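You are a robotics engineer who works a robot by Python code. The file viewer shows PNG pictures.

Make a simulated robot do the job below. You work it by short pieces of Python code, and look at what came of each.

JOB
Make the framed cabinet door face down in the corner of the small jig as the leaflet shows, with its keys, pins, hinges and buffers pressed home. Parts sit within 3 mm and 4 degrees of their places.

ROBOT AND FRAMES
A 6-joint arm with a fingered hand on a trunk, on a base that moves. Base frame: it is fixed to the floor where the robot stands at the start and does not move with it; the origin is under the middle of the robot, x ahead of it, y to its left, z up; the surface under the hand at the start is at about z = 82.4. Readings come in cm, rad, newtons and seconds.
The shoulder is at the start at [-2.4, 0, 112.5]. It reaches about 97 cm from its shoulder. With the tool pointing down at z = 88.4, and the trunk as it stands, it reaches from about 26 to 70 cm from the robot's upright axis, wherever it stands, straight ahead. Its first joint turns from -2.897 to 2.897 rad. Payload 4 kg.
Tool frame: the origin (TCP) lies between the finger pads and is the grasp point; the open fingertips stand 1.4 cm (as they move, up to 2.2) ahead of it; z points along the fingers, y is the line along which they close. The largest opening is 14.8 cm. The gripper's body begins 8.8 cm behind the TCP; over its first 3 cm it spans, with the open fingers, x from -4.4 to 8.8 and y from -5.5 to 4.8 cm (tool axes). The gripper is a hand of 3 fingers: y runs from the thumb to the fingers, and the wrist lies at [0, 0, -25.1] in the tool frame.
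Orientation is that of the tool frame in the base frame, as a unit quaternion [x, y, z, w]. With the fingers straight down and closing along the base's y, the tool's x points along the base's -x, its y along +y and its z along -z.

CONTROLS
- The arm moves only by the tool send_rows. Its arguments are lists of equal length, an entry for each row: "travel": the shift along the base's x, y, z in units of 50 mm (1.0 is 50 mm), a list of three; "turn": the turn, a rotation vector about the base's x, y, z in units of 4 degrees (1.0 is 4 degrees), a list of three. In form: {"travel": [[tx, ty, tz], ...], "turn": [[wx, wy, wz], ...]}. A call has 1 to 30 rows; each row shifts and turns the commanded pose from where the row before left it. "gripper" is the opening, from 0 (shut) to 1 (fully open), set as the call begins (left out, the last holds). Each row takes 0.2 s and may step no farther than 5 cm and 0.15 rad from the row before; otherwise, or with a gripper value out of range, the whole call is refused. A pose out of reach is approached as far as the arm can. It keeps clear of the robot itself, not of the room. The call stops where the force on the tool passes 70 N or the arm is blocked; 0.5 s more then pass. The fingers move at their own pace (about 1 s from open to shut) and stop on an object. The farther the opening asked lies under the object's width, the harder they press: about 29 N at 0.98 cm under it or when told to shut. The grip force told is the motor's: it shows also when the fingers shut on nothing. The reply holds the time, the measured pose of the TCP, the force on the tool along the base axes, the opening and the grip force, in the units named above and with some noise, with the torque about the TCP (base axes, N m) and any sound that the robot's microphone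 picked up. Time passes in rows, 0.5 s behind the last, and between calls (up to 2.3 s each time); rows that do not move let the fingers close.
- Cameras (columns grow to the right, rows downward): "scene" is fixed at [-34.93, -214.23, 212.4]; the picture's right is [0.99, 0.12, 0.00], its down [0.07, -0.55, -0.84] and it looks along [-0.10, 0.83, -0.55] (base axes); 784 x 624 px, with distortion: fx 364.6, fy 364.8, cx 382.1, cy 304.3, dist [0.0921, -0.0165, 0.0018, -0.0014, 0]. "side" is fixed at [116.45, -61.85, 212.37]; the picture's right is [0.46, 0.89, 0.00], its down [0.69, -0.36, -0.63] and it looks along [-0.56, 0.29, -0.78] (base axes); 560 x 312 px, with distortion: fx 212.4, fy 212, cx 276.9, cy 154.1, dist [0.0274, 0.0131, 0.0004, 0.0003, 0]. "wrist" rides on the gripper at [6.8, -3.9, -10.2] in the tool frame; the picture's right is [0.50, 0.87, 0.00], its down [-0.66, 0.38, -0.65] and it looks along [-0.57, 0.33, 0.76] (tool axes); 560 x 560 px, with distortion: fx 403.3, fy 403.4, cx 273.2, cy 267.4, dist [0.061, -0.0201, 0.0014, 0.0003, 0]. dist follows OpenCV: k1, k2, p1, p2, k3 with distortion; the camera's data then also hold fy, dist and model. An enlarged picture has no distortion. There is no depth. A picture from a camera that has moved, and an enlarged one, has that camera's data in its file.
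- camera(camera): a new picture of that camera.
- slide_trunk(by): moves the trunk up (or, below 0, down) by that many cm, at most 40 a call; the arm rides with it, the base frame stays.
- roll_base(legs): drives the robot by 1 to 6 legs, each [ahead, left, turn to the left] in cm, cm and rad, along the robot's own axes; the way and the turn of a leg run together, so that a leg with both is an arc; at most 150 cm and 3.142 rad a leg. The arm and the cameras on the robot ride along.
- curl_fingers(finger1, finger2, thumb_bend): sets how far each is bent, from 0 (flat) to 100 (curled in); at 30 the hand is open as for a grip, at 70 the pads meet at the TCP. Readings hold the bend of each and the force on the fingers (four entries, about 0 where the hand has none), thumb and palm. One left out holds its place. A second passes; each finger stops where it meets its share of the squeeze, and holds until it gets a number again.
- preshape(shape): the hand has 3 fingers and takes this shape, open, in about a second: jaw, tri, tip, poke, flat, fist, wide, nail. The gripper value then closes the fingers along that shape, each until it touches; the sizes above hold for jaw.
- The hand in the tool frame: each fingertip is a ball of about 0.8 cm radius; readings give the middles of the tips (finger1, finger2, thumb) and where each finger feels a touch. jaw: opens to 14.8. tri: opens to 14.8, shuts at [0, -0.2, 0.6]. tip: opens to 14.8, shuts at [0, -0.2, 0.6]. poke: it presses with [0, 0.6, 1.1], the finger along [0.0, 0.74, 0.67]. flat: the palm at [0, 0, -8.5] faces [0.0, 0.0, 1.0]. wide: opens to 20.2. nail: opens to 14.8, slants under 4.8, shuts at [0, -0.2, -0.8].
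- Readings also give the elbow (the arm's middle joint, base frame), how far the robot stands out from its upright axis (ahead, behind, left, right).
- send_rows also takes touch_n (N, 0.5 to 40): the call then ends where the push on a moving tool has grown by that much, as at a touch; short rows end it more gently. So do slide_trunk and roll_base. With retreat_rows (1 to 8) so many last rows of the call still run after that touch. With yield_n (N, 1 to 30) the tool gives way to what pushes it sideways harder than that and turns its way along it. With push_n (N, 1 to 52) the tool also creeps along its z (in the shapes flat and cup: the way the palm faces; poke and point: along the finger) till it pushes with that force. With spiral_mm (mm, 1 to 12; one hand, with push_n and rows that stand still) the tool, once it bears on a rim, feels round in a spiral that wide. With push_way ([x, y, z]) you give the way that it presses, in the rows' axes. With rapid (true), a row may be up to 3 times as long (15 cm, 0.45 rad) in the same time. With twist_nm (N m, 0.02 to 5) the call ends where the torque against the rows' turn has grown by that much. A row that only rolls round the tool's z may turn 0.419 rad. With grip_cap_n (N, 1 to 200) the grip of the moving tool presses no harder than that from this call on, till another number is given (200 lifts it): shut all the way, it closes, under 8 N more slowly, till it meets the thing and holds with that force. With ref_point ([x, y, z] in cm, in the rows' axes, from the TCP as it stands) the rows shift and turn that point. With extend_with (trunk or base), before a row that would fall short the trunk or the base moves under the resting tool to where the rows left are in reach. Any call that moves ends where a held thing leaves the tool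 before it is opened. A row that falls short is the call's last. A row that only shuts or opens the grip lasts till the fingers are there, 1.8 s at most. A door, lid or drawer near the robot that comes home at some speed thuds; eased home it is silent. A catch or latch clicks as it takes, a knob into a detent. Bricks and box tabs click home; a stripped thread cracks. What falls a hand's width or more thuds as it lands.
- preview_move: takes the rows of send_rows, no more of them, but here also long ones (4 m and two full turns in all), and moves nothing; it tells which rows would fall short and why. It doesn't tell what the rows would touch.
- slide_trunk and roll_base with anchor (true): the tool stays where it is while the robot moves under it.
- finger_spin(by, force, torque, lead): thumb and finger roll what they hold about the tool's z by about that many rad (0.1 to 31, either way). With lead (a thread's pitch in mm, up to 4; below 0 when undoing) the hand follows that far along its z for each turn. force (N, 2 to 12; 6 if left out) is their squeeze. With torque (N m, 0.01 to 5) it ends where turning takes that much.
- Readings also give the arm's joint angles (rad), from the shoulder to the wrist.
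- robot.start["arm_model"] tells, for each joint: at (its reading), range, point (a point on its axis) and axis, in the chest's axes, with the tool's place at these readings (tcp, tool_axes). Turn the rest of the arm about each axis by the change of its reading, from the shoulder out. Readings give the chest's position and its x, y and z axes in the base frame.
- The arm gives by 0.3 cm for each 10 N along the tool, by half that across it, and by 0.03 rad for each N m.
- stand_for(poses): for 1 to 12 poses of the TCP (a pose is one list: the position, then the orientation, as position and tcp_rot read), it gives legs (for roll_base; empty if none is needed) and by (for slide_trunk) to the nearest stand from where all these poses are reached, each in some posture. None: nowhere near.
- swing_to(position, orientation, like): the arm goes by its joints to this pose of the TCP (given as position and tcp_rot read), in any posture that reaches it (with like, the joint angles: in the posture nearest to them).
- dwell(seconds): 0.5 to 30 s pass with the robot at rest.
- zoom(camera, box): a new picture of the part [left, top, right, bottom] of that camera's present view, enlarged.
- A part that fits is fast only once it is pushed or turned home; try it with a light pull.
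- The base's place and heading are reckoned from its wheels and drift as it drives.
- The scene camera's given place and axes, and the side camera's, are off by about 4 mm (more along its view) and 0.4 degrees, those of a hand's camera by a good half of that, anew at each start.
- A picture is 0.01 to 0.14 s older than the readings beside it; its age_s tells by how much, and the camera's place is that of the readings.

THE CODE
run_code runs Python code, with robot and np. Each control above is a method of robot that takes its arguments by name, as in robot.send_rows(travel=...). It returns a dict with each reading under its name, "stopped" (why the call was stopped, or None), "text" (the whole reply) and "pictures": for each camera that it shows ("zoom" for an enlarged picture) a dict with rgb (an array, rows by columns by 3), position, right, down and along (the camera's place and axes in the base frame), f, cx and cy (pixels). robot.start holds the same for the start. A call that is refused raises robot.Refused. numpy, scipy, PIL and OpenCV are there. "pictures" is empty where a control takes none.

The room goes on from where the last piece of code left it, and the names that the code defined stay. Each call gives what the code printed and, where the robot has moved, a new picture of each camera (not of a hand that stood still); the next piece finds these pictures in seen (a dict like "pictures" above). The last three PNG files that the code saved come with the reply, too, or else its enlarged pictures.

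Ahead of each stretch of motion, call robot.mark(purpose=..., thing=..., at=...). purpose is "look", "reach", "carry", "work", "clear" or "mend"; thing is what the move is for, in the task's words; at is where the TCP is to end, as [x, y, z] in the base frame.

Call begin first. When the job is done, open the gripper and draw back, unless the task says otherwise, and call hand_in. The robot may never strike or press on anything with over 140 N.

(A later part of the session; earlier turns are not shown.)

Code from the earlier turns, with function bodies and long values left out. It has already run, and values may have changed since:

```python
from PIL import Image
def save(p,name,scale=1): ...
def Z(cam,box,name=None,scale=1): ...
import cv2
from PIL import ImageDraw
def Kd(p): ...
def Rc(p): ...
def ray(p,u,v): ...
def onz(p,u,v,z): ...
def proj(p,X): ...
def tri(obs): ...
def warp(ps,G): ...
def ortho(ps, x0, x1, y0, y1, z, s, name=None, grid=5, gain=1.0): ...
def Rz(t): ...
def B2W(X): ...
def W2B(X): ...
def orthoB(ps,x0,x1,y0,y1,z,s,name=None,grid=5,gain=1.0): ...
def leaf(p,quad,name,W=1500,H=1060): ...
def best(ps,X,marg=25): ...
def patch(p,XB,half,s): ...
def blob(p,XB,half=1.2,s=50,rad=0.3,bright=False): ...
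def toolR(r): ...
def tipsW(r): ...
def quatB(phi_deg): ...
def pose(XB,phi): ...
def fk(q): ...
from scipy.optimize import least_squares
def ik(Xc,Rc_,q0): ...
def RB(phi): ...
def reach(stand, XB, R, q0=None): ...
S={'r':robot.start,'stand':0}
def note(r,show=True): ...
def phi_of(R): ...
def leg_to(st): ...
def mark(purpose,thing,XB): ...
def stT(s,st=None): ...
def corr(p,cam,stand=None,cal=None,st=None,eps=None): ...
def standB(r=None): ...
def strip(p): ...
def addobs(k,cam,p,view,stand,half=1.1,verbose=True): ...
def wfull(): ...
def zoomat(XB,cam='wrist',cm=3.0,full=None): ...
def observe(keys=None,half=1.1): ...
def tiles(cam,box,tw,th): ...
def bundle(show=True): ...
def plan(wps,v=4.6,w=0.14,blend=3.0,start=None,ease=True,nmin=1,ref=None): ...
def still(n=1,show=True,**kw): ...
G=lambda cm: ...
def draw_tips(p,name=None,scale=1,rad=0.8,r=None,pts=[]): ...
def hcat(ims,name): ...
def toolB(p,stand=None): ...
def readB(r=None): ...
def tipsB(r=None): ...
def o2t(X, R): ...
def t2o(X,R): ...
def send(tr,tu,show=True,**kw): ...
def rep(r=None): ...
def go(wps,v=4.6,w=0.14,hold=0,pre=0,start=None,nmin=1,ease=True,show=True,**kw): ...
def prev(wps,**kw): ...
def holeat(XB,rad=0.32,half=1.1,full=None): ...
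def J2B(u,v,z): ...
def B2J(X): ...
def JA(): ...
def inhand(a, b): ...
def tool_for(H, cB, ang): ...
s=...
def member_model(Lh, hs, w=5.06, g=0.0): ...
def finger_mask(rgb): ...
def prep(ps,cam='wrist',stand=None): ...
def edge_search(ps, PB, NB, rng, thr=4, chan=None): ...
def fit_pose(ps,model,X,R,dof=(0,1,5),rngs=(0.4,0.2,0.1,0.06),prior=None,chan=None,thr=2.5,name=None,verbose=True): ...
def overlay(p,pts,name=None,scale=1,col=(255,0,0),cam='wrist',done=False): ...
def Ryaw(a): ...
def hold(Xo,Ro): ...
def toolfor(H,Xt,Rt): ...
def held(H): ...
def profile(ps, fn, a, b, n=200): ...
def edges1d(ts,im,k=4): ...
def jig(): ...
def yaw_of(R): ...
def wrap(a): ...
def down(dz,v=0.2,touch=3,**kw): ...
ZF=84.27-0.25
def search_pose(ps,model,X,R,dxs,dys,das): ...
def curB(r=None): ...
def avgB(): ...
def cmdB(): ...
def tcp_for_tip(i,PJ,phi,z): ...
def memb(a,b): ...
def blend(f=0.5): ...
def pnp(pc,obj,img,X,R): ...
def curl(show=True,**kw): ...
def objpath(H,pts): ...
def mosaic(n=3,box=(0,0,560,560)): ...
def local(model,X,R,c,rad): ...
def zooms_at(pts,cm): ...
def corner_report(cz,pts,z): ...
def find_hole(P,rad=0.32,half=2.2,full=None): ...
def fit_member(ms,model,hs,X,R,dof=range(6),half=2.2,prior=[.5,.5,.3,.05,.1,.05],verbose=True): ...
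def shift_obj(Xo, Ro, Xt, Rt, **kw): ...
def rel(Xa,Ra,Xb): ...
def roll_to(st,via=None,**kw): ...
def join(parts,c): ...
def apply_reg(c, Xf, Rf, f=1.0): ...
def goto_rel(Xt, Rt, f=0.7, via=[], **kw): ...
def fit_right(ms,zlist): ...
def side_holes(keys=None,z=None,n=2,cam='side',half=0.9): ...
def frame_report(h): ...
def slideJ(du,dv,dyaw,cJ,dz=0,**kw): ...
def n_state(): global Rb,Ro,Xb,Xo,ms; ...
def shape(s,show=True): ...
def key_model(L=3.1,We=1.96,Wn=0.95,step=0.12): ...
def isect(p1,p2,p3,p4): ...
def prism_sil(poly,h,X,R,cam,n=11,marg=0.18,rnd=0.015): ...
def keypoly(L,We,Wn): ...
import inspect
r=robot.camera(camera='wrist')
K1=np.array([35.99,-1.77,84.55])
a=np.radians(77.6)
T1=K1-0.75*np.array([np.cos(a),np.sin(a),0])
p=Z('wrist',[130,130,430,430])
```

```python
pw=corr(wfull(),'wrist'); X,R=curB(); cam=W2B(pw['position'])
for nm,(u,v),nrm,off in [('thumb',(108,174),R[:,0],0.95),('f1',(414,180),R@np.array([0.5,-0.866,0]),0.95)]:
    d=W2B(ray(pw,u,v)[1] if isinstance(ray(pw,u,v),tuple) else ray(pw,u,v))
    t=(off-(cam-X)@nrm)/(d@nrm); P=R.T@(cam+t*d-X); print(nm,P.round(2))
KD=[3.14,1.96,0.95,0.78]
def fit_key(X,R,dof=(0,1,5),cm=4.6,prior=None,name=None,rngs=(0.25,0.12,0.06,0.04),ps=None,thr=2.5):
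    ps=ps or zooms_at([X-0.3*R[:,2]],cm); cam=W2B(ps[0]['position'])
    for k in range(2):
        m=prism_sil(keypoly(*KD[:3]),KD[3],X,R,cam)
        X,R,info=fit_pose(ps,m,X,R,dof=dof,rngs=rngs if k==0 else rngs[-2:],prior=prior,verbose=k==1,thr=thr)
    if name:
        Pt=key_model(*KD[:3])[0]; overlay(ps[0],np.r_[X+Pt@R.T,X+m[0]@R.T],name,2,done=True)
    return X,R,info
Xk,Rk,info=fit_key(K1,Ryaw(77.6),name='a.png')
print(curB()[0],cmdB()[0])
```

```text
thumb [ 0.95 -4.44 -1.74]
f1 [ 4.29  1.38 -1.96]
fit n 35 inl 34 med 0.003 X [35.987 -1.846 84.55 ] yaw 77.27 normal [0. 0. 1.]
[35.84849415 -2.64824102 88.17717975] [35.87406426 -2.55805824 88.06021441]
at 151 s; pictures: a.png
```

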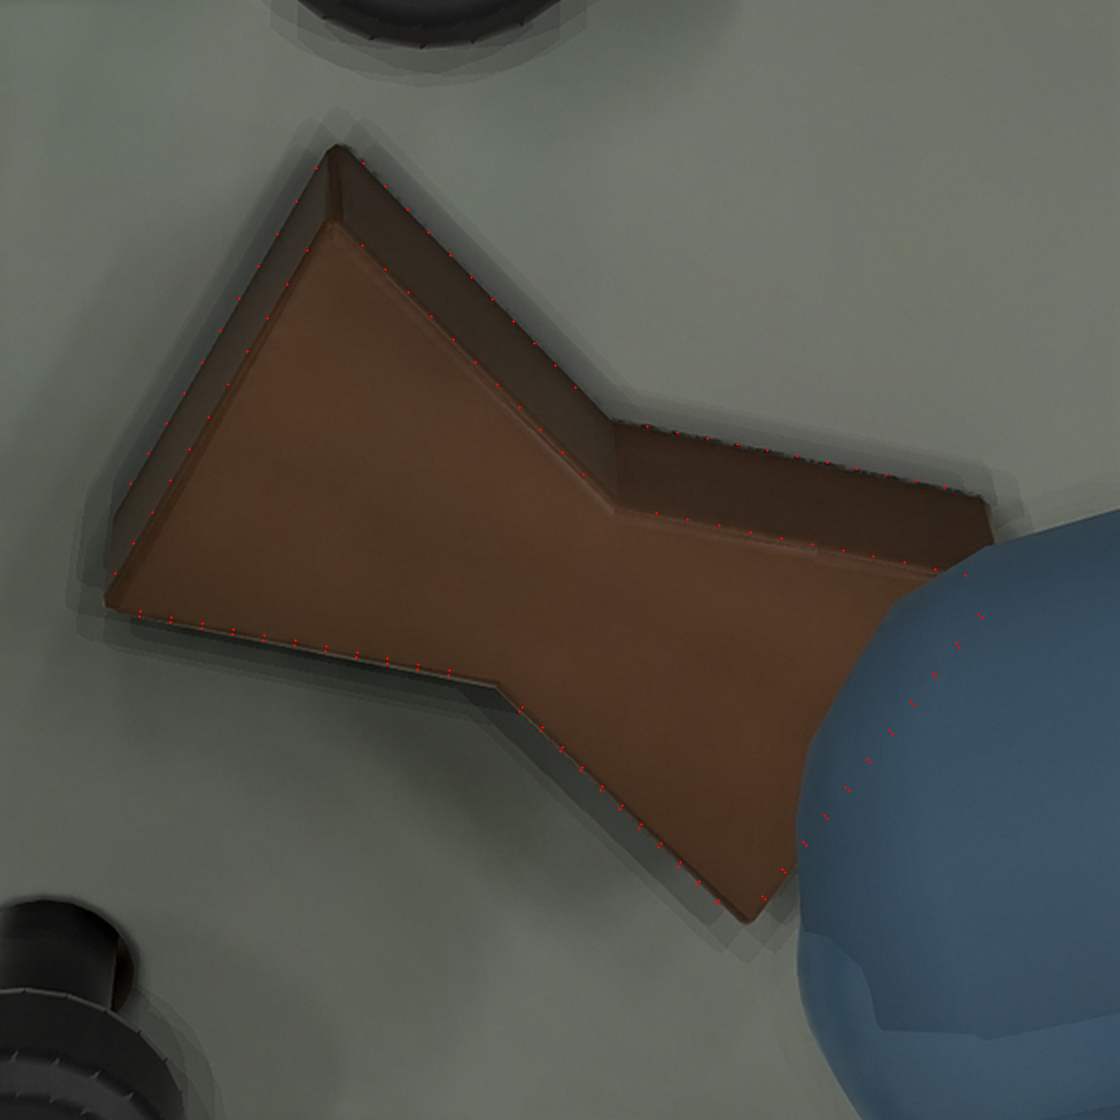

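```python
PINS={(i,j):np.array([33.15+6*i,-3.55+6*j,86.2]) for i in (0,1) for j in range(4)}
ims=[]
for k in [(0,0),(1,0),(1,1),(1,2)]:
    ps=zooms_at([PINS[k]-[0,0,1]],3.6); ims.append(ps[0]['rgb'])
Image.fromarray(np.vstack([np.hstack(ims[:2]),np.hstack(ims[2:])])).save('a.png')
```

```text
at 151 s; pictures: a.png
```

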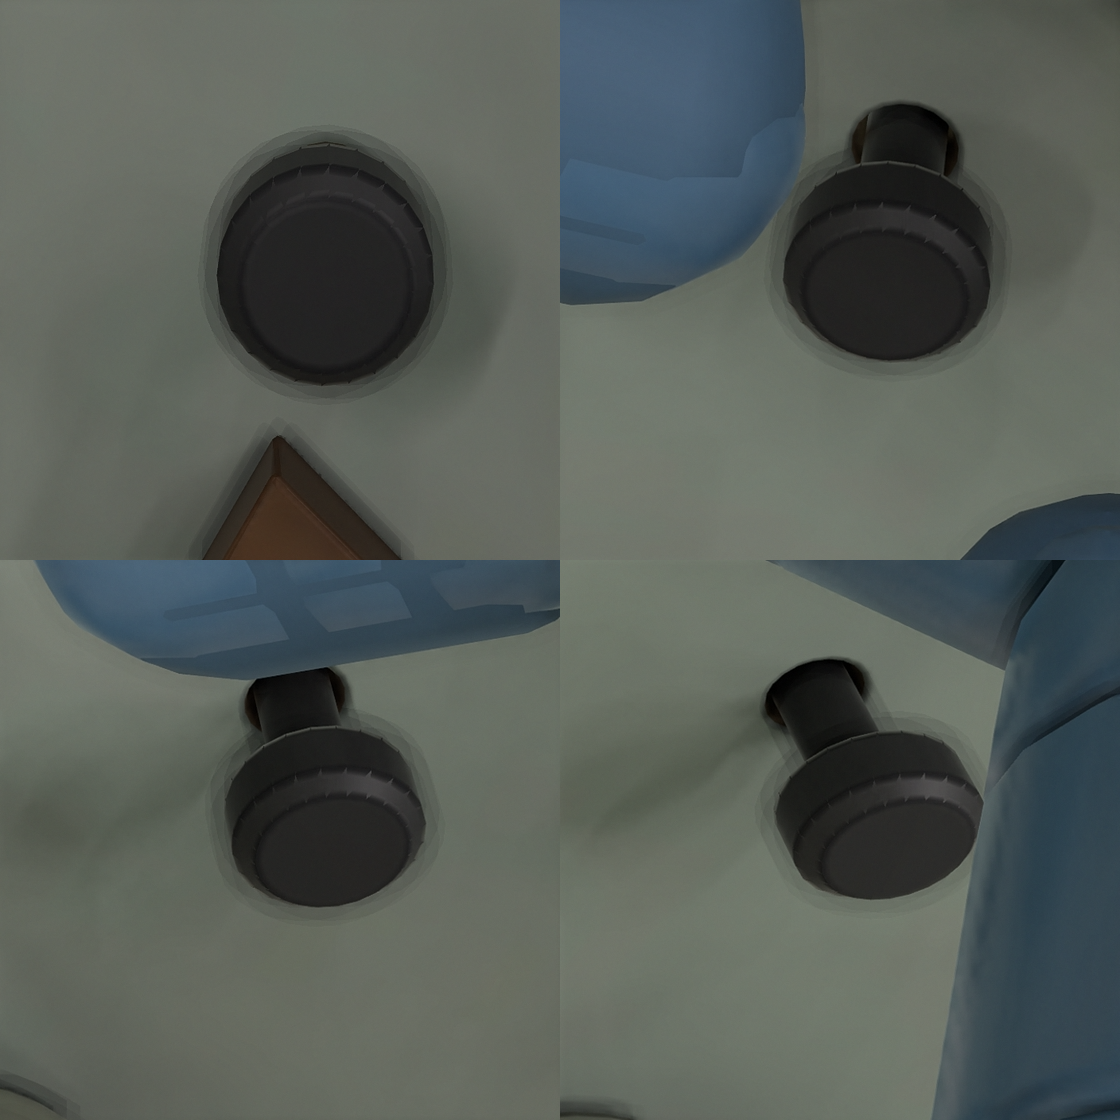

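```python
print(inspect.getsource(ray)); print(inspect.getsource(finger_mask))
def raysB(p,uv):
    uv=np.asarray(uv,float); x=(uv[:,0]-p['cx'])/p['f']; y=(uv[:,1]-p['cy'])/p.get('fy',p['f'])
    d=x[:,None]*np.array(p['right'])+y[:,None]*np.array(p['down'])+np.array(p['along']); return W2B(p['position']),W2B(d/np.linalg.norm(d,axis=1,keepdims=True))
def dark_contour(p,seedB,thr=None,fm=7):
    g=p['f32'].mean(2); u,v=proj(p,B2W(seedB)); u=int(u);v=int(v)
    bg=np.percentile(g[~p['mask']],70); fg=np.median(g[max(0,v-8):v+8,max(0,u-8):u+8]); thr=thr or fg+0.45*(bg-fg)
    m=((g<thr)&~p['mask']).astype(np.uint8); m=cv2.morphologyEx(m,cv2.MORPH_OPEN,np.ones((3,3),np.uint8)); n,lab=cv2.connectedComponents(m); k=lab[v,u]
    if k==0: return None
    cs,_=cv2.findContours((lab==k).astype(np.uint8),cv2.RETR_EXTERNAL,cv2.CHAIN_APPROX_NONE); c=max(cs,key=len)[:,0,:]
    fmk=cv2.dilate(p['mask'].astype(np.uint8),np.ones((fm,fm),np.uint8)); h,w=g.shape
    ok=(fmk[c[:,1],c[:,0]]==0)&(c[:,0]>1)&(c[:,1]>1)&(c[:,0]<w-2)&(c[:,1]<h-2)
    return c[ok].astype(float)
def rev_res(o,d,X,ax,prof):
    # prof: (depth below top along ax(down), radius)
    pr=np.array(prof,float); s=np.unique(np.r_[pr[:,0],np.arange(0,pr[-1,0],0.05)]); r=np.interp(s,pr[:,0],pr[:,1])
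    t=((X-o)@ax+s[None,:])/(d@ax)[:,None]; P=o+t[...,None]*d[:,None,:]-(X+s[:,None]*ax)
    e=np.linalg.norm(P,axis=2)-r; i=e.argmin(1); return e[np.arange(len(d)),i],s[i]
def pinprof(Rh=0.7,Rt=0.55,ch=0.15,hh=0.7,rs=0.29,L=2.4): return [(0,Rt),(ch,Rh),(hh,Rh),(hh+1e-3,rs),(L,rs)]
data={}
for k in [(0,0),(1,0),(1,1),(1,2)]:
    p=zooms_at([PINS[k]-[0,0,1]],3.6)[0]; c=dark_contour(p,PINS[k]); data[k]=(p,c[::3],raysB(p,c[::3]))
ks=list(data)
def res(x):
    out=[]
    for n,k in enumerate(ks):
        o,d=data[k][2]; X=np.r_[x[6+2*n:8+2*n],x[0]]
        e,s=rev_res(o,d,X,np.array([0,0,-1.]),pinprof(x[1],x[1]-x[2],x[2],x[3],x[4],x[0]-83.77)+[(x[0]-83.77+1e-3,x[5]),(x[0]-83.77+2e-3,x[5])]); out.append(e/0.01)
    return np.concatenate(out)
s=least_squares(res,np.r_[86.2,0.7,0.15,0.7,0.29,0.37,np.concatenate([PINS[k][:2] for k in ks])],loss='cauchy',diff_step=1e-5,x_scale=0.1); print(s.x.round(3),np.median(abs(s.fun))*0.01)
```

```text
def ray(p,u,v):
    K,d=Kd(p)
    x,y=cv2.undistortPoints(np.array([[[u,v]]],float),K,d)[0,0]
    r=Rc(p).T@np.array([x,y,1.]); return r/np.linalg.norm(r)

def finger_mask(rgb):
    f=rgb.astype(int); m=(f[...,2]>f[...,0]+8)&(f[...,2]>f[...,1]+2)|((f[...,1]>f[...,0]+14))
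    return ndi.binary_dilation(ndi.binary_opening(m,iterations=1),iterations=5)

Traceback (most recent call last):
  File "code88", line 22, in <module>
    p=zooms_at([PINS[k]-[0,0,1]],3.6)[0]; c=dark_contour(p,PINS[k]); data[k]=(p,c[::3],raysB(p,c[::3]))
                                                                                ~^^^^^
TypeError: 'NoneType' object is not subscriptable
at 151 s; pictures: 1250_zoom.png, 1252_zoom.png, 1254_zoom.png
```

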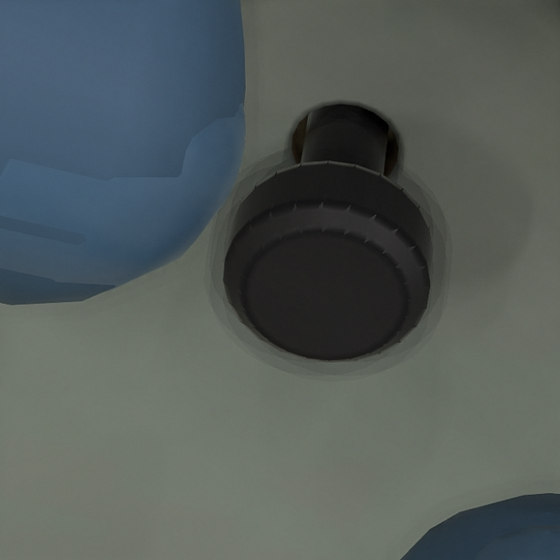

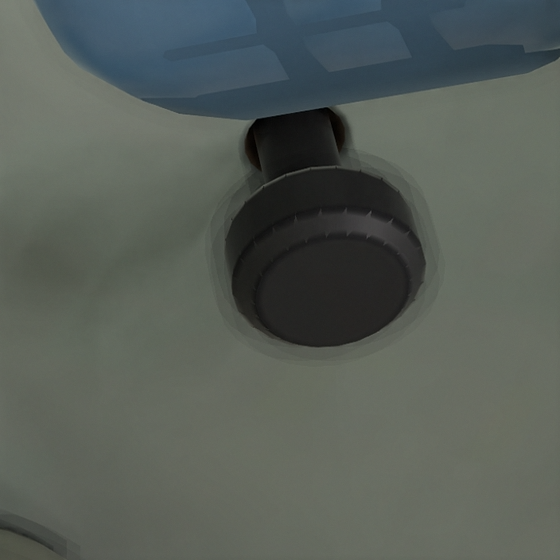

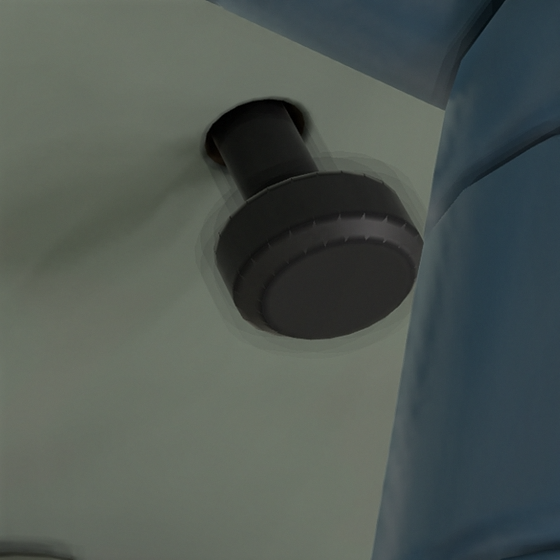

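```python
def dark_contour(p,seedB,thr=None,fm=7):
    g=p['f32'].mean(2); u,v=proj(p,B2W(seedB)); u=int(u);v=int(v); h,w=g.shape
    bg=np.percentile(g[~p['mask']],70); loc=g[max(0,v-40):v+40,max(0,u-40):u+40]; fg=np.percentile(loc,25); thr=thr or fg+0.42*(bg-fg)
    m=((g<thr)&~p['mask']).astype(np.uint8); m=cv2.morphologyEx(m,cv2.MORPH_OPEN,np.ones((3,3),np.uint8)); n,lab=cv2.connectedComponents(m)
    l=lab[max(0,v-40):v+40,max(0,u-40):u+40].ravel(); l=l[l>0]
    if len(l)==0: return None
    k=np.bincount(l).argmax()
    cs,_=cv2.findContours((lab==k).astype(np.uint8),cv2.RETR_EXTERNAL,cv2.CHAIN_APPROX_NONE); c=max(cs,key=len)[:,0,:]
    fmk=cv2.dilate(p['mask'].astype(np.uint8),np.ones((fm,fm),np.uint8))
    ok=(fmk[c[:,1],c[:,0]]==0)&(c[:,0]>1)&(c[:,1]>1)&(c[:,0]<w-2)&(c[:,1]<h-2)
    return c[ok].astype(float)
data={}
for k in [(0,0),(1,0),(1,1),(1,2)]:
    p=zooms_at([PINS[k]-[0,0,1]],3.6)[0]; c=dark_contour(p,PINS[k]); data[k]=(p,c[::3],raysB(p,c[::3]))
ks=list(data)
def res(x):
    out=[]
    for n,k in enumerate(ks):
        o,d=data[k][2]; X=np.r_[x[6+2*n:8+2*n],x[0]]
        e,s=rev_res(o,d,X,np.array([0,0,-1.]),pinprof(x[1],x[1]-x[2],x[2],x[3],x[4],x[0]-83.77)+[(x[0]-83.77+1e-3,x[5]),(x[0]-83.77+2e-3,x[5])]); out.append(e/0.01)
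    return np.concatenate(out)
s=least_squares(res,np.r_[86.2,0.7,0.15,0.7,0.29,0.37,np.concatenate([PINS[k][:2] for k in ks])],loss='cauchy',diff_step=1e-5,x_scale=0.1); print(s.x.round(3),np.median(abs(s.fun))*0.01)
ims=[]
for k in ks:
    im=data[k][0]['rgb'].copy()
    for u,v in data[k][1].astype(int): im[v,u]=(255,0,0)
    ims.append(im)
Image.fromarray(np.vstack([np.hstack(ims[:2]),np.hstack(ims[2:])])).save('a.png')
```

```text
[87.702  0.502 -0.56   1.     0.746  0.74  33.381 -3.183 37.822 -3.452
 39.77   2.65  39.353  6.265] 0.2822198064183491
at 151 s; pictures: a.png
```

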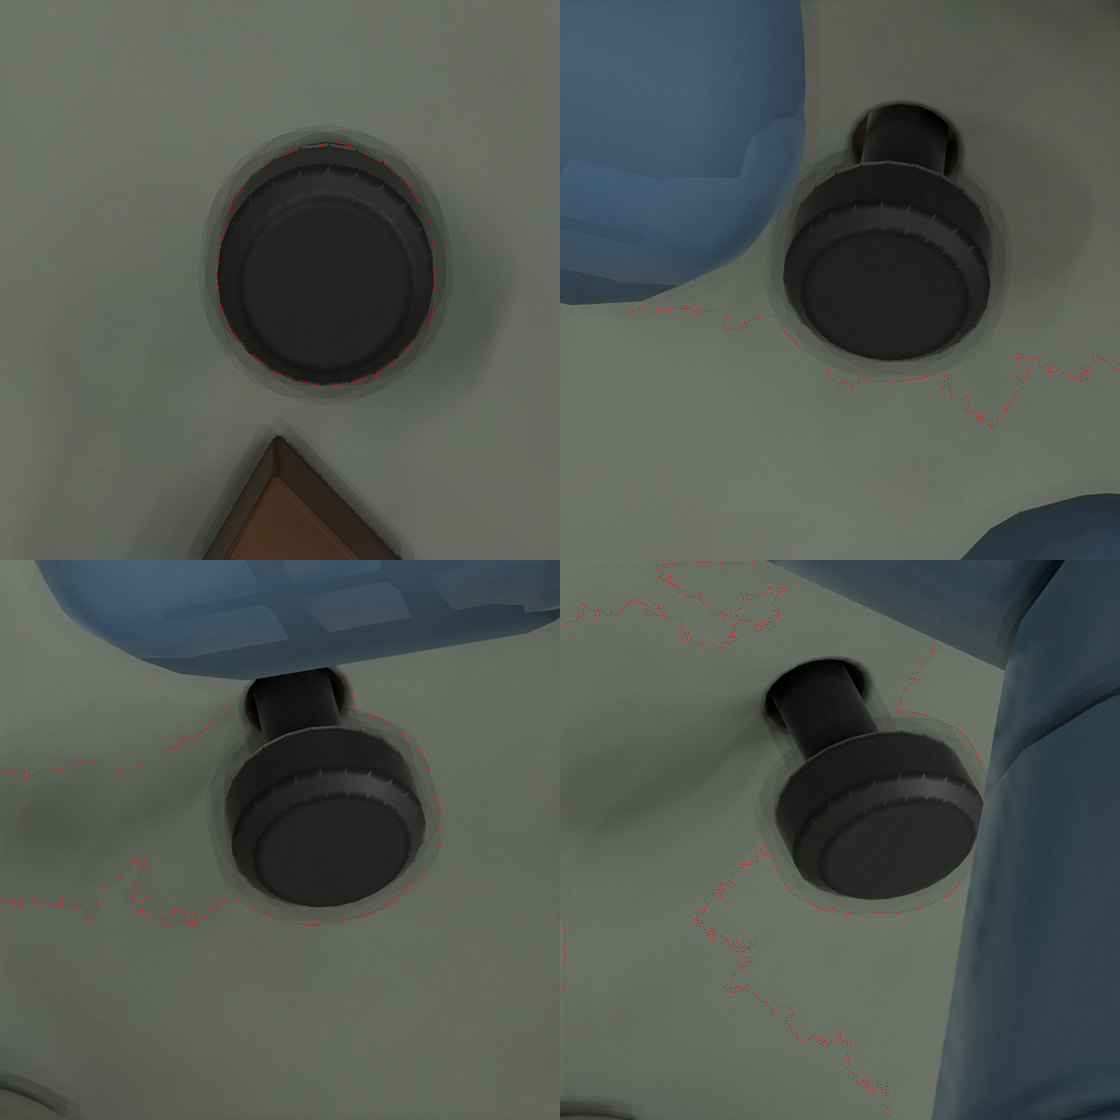

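```python
for k in ks:
    p=data[k][0]; c=dark_contour(p,PINS[k]-[0,0,1.2],thr=62); data[k]=(p,c[::3],raysB(p,c[::3]))
s=least_squares(res,np.r_[85.5,0.7,0.15,0.7,0.29,0.37,np.concatenate([PINS[k][:2] for k in ks])],loss='soft_l1',diff_step=1e-5,x_scale=0.1)
s=least_squares(res,s.x,loss='cauchy',diff_step=1e-5,x_scale=0.1); print(s.x.round(3),np.median(abs(s.fun))*0.01)
ims=[]
for k in ks:
    im=data[k][0]['rgb'].copy()
    for u,v in data[k][1].astype(int): im[v,u]=(255,0,0)
    ims.append(im)
Image.fromarray(np.vstack([np.hstack(ims[:2]),np.hstack(ims[2:])])).save('a.png')
```

```text
[85.458  0.689  0.168  0.587  0.291  0.417 33.029 -3.291 38.968 -3.267
 38.953  2.683 38.925  8.635] 0.005392677717044603
at 151 s; pictures: a.png
```

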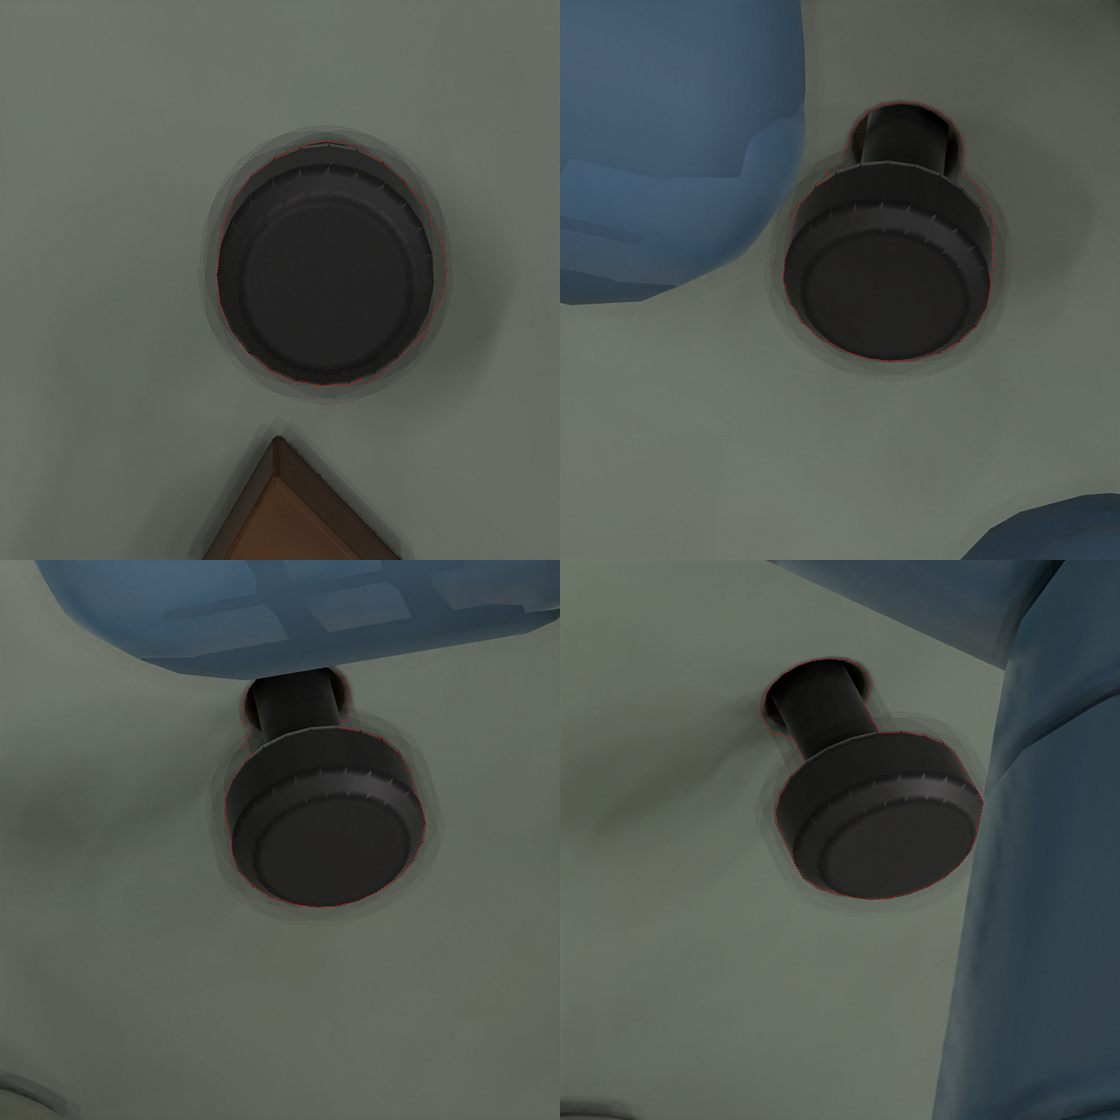

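```python
r=goto_rel([35.78,-2.56,84.1],83,via=[[35.78,-2.56,86.0]],v=[1.2,1.0],gripper=G(2.8),f=0.7)
r=down(1.6,v=0.15,touch=2.5)
p=Z('wrist',[150,150,410,410]); draw_tips(p,'a.png',2)
```

```text
t 152.1 stop None | B [35.77 -2.6  84.12] phi 83.25 zax [ 0.003  0.006 -1.   ]  err [-0.03 -0.11  0.11] [ 6.5 -3.2  4.1] F [ 0.4 -0.2 -0.4] T [0.01 0.   0.01] w 2.81 gf 0.0
   tips [[1.83, 1.16, -0.81], [-1.88, 1.06, -0.86], [0.0, -2.22, -0.79]] ff [0.1, 0.0, 0.0, 0.0, 0.0, 0.0] bend [67.0, 68.0, 55.0] q [-0.546, 0.693, 0.0, 1.744, -0.113, 0.59, -0.812]
t 153.8 stop stopped in row 6: the force on the tool changed by as much as was asked; the commanded pose now lies on the row's line, as far along as the tool got | B [35.87 -2.58 83.57] phi 83.26 zax [ 0.002  0.008 -1.   ]  F [-0.6  0.8  1.1] T [-0.01 -0.02  0.02] w 2.86 gf 0.1
   tips [[1.83, 1.16, -0.81], [-1.88, 1.06, -0.86], [0.0, -2.22, -0.79]] ff [0.7, 0.0, 0.0, 0.0, 0.3, 0.0] bend [67.0, 68.0, 56.0] q [-0.546, 0.705, 0.0, 1.74, -0.115, 0.581, -0.81]
   >> touch: [[1.68, 0.7, -0.01], -, -]
   >> stopped in row 6: the force on the tool changed by as much as was asked; the commanded pose now lies on the row's line, as far along as the tool got
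at 154 s; pictures: scene, wrist, side, a.png
```

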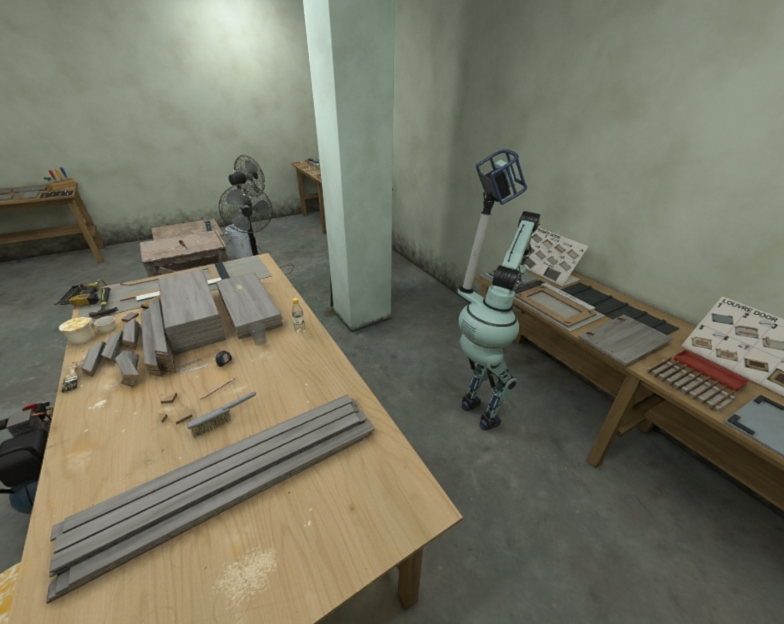

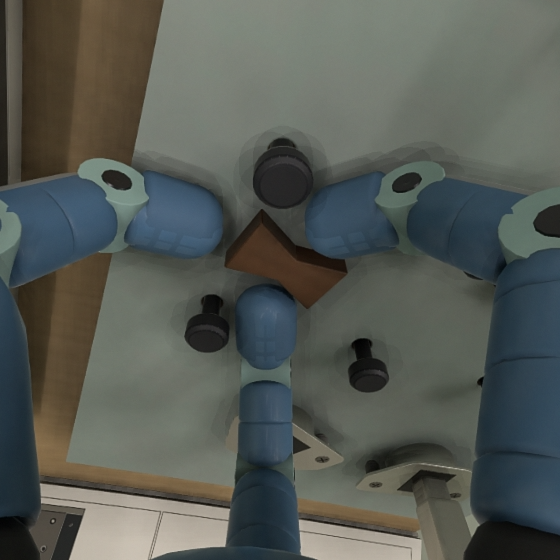

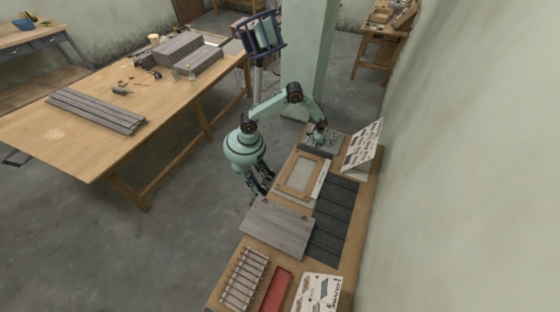

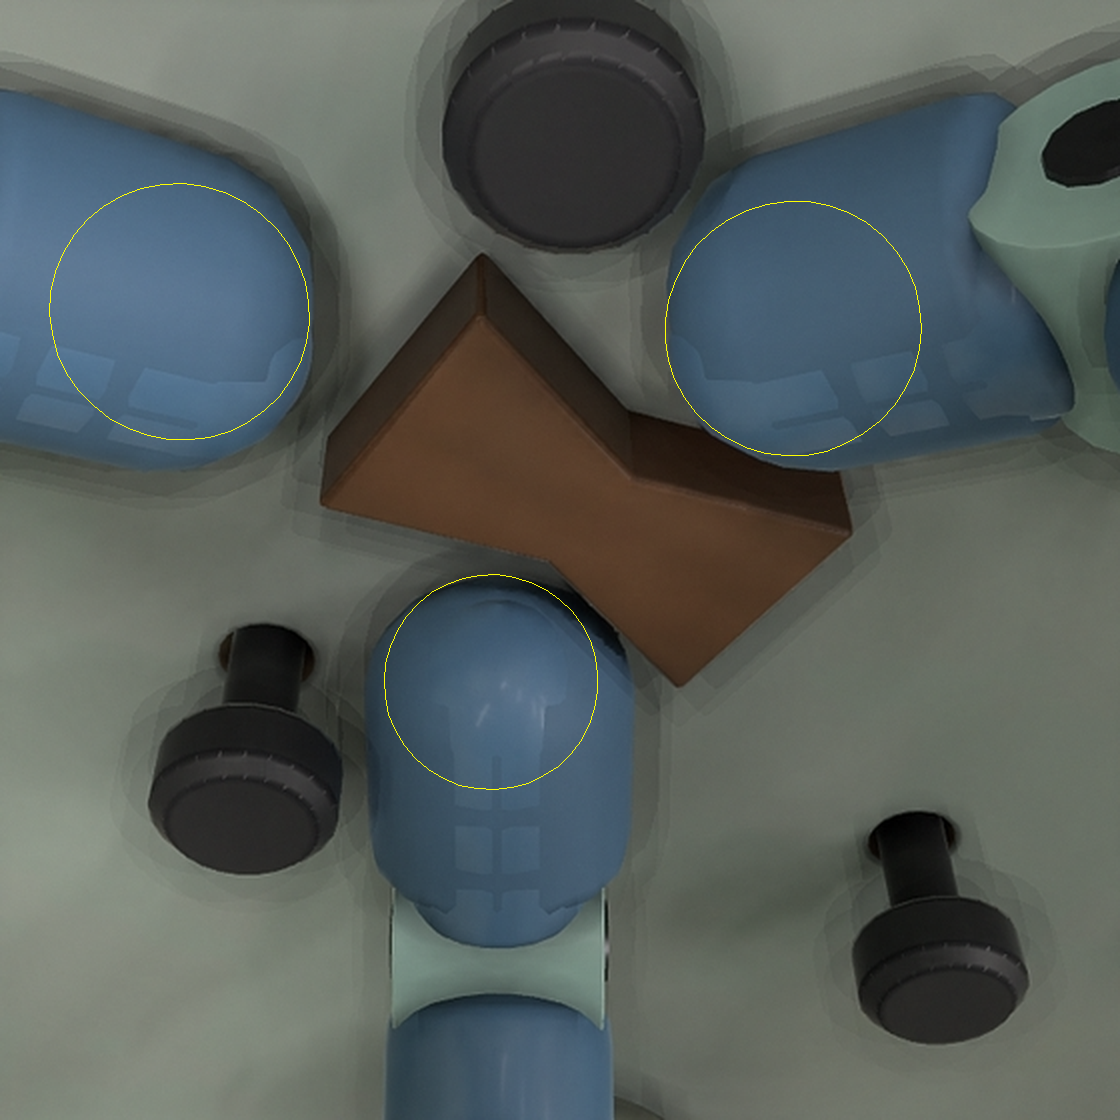

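```python
ZT=83.58
Xk,Rk,info=fit_key(np.r_[Xk[:2],ZT+0.79],Rk,dof=(0,1,2,5),prior=[1,1,0.3,1,1,1])
print('rel',rel(*curB(),Xk) if 0 else (curB()[1].T@(Xk-curB()[0])).round(2))
X,R=cmdB()
r=go([(X+[0,0,0.25],R)],v=0.3,ease=False,gripper=0,grip_cap_n=6,hold=5)
p=Z('wrist',[190,170,390,370]); draw_tips(p,'a.png',2)
```

```text
fit n 45 inl 45 med 0.002 X [36.028 -1.792 84.558] yaw 77.56 normal [0. 0. 1.]
rel [-0.06  0.8  -0.98]
t 155.1 stop None | B [35.8  -2.5  83.76] phi 83.23 zax [ 0.     0.007 -1.   ]  err [-0.04  0.14 -0.1 ] [-0.7  1.7 -0.6] F [ 0.3 -0.2 -0.5] T [-0.01  0.01  0.02] w 1.2 gf 6.2
   tips [[1.2, 0.63, -0.71], [-1.18, 0.65, -0.78], [0.07, -1.41, -0.9]] ff [5.1, 4.8, 0.0, 0.1, 3.4, 0.0] bend [72.0, 72.0, 60.0] q [-0.546, 0.698, 0.0, 1.742, -0.115, 0.586, -0.812]
   >> mean force: [0.19, -0.04, 0.9]
   >> touch: [[0.59, 0.8, -0.29], [-0.49, 0.72, -0.17], [-0.06, -0.82, -0.58]]
at 155 s; pictures: scene, wrist, side, a.png
```

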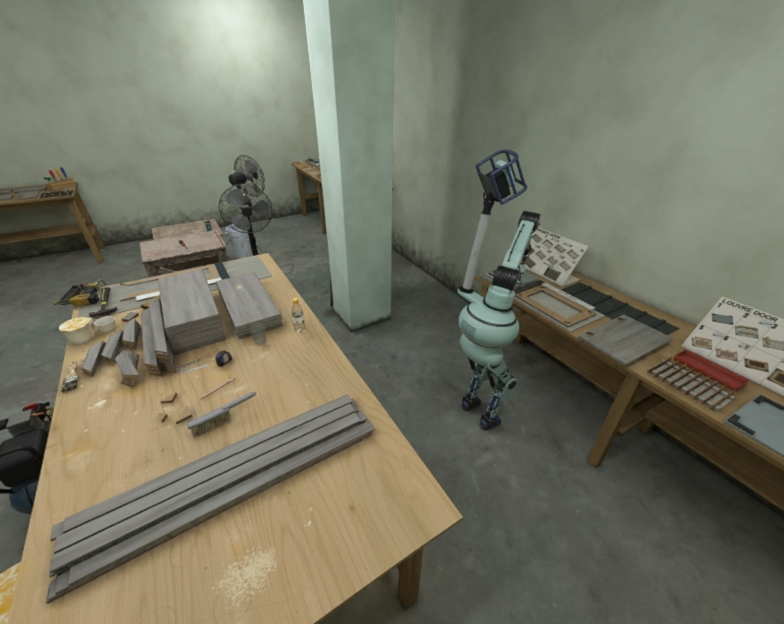

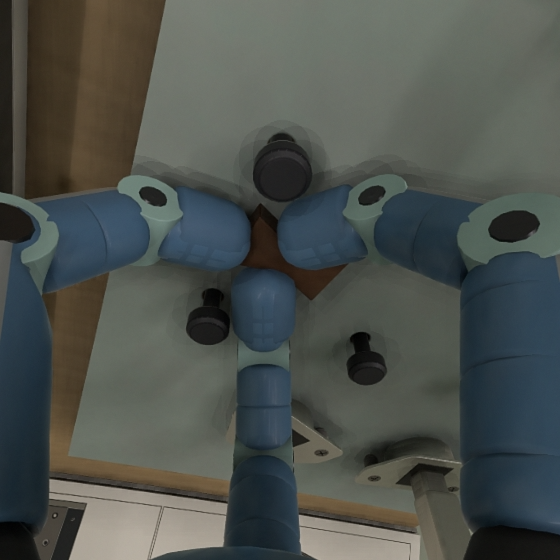

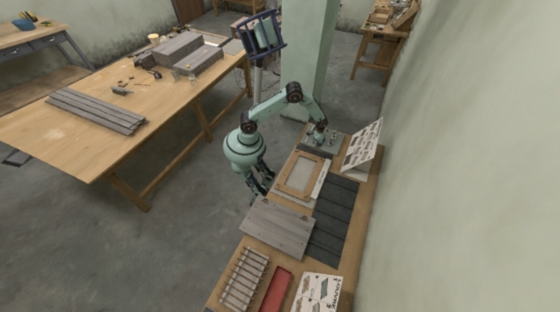

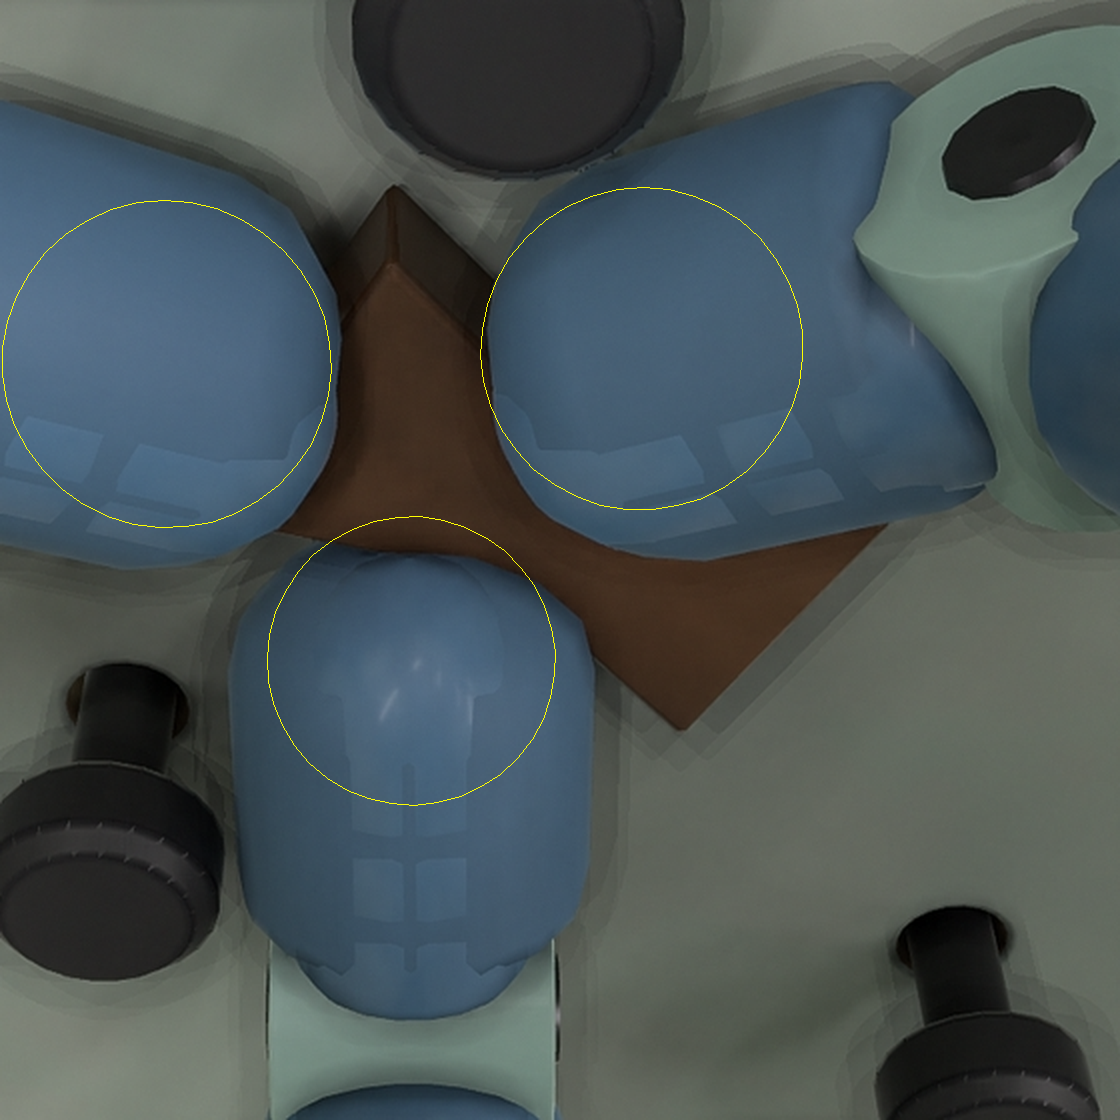

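```python
KD=[3.2,2.0,0.97,0.8]
Xk,Rk,info=fit_key(np.r_[Xk[:2],84.4],Ryaw(80),dof=(0,1,5),cm=5)
HK=hold(Xk,Rk); print(HK[0].round(2))
POCK={'FL':((2.55,2.55),135.),'FR':((2.55,37.05),45.),'NL':((22.6,2.55),45.),'NR':((22.6,37.05),135.)}
Pc=J2B(*POCK['FL'][0],ZF); Xt,Rt=toolfor(HK,Pc+[0,0,0.8+1.2],Ryaw(135+JA()))
print(Xt,phi_of(Rt))
mark('carry','key',Xt-[0,0,1.3])
X,R=cmdB()
r=go([(X+[0,0,2.6],R),(np.r_[Xt[:2]*0.85+X[:2]*0.15,86.6],phi_of(Rt)-5),(Xt,phi_of(Rt))],v=[0.9,3.5,1.5],hold=1)
p=Z('wrist',[170,130,430,390]); save(p,'a.png',2)
```

```text
fit n 18 inl 18 med 0.000 X [35.935 -1.686 84.4  ] yaw 81.49 normal [0. 0. 1.]
[-0.03  0.82 -0.63]
[ 45.27790164 -17.44004852  85.38384675] 137.0316372427009
t 158.2 stop None | B [ 45.18 -17.33  85.19] phi 136.72 zax [ 0.009 -0.004 -1.   ]  err [-0.1   0.11 -0.19] [-3.5 -8.9 -5.5] F [ 0.7 -0.3 -0.5] T [-0.02 -0.02 -0.03] w 1.19 gf 5.7
   tips [[1.2, 0.63, -0.71], [-1.18, 0.65, -0.78], [0.07, -1.41, -0.9]] ff [6.1, 5.1, 0.0, 0.0, 2.3, 0.0] bend [72.0, 72.0, 60.0] q [-0.232, 0.709, 0.0, 1.623, -0.056, 0.672, -2.107]
   >> touch: [[0.47, 0.68, -0.11], [-0.48, 0.64, -0.12], [-0.32, -0.82, -0.21]]
at 158 s; pictures: scene, wrist, side, a.png
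```

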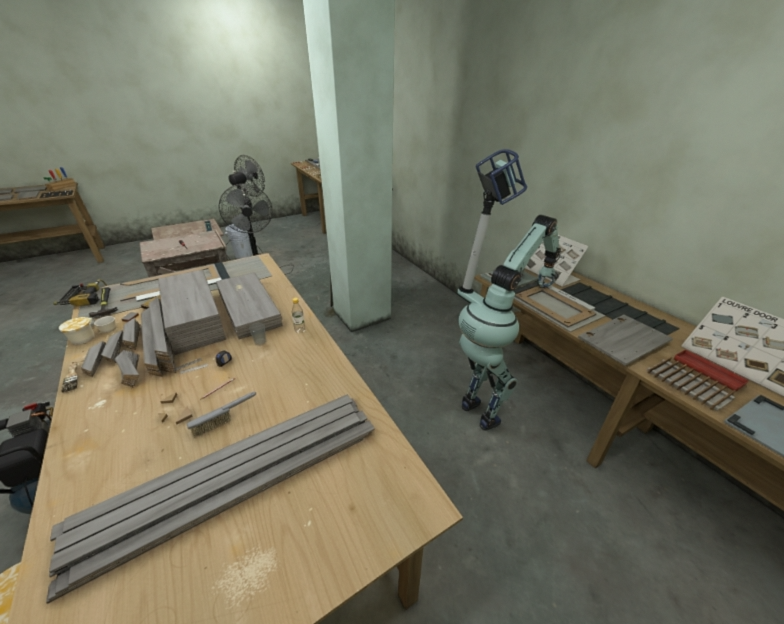

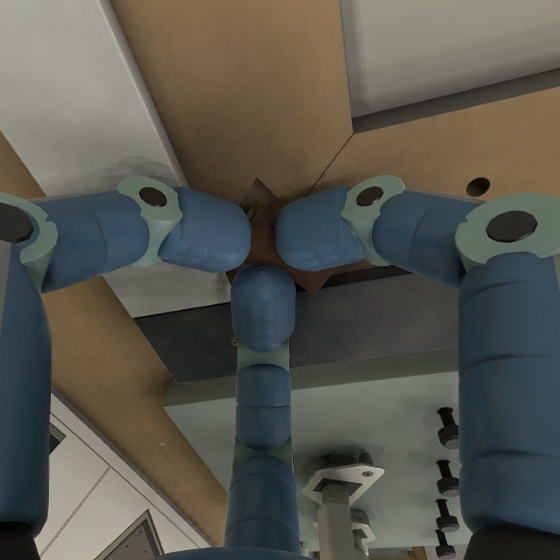

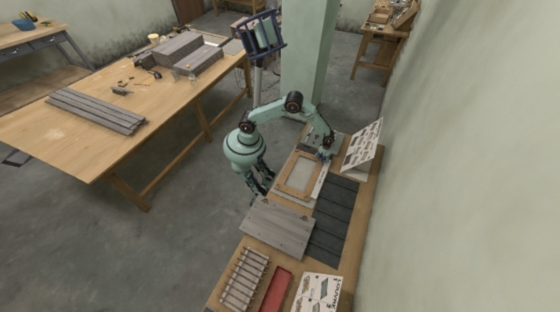

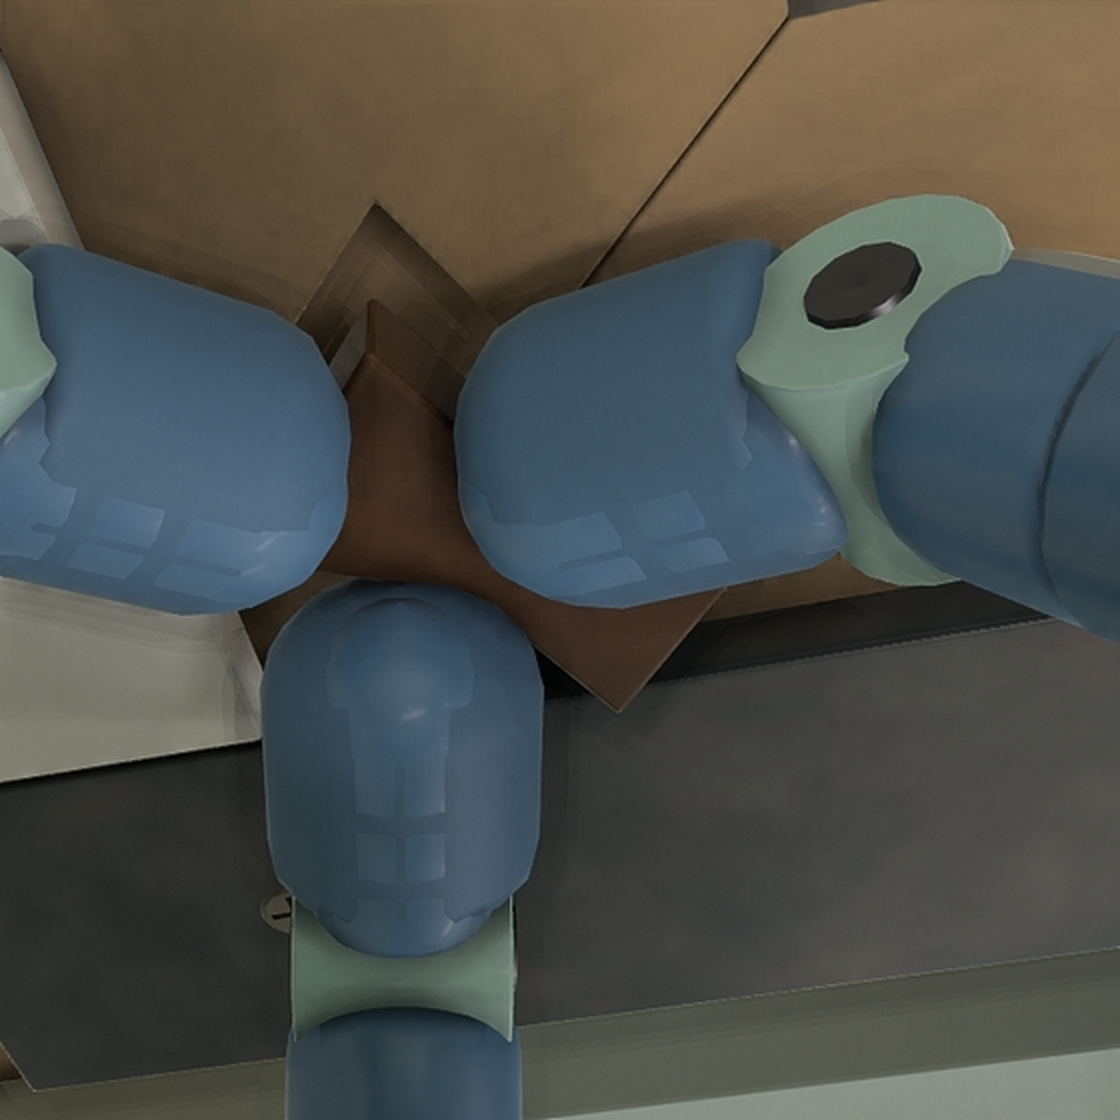

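```python
Xk,Rk=held(HK)
pa=prep([Z('wrist',[215,165,310,260])])[0]; pb=prep([Z('wrist',[262,225,357,320])])[0]
cam=W2B(pa['position'])
def key_edges(X,R,cam):
    P1,N1=key_model(*KD[:3]); m=prism_sil(keypoly(*KD[:3]),KD[3],X,R,cam)
    return np.r_[X+P1@R.T,X+m[0]@R.T]
PD=[3.3,2.1,1.12]
Pp=key_model(*PD)[0]@Ryaw(135+JA()).T+Pc
ims=[]
for p in (pa,pb):
    q=dict(p); q['rgb']=np.clip(p['rgb']*1.6,0,255).astype(np.uint8)
    im=overlay(q,key_edges(Xk,Rk,cam),None,1.4,done=True); ims.append(im)
    d=Image.fromarray(im); dr=ImageDraw.Draw(d)
    for u,v in (proj(p,B2W(Pp))+0.5)*1.4-0.5: dr.ellipse([u-1,v-1,u+1,v+1],fill=(0,255,0))
    ims[-1]=np.array(d)
Image.fromarray(np.hstack(ims)).save('a.png')
```

```text
at 158 s; pictures: a.png
```

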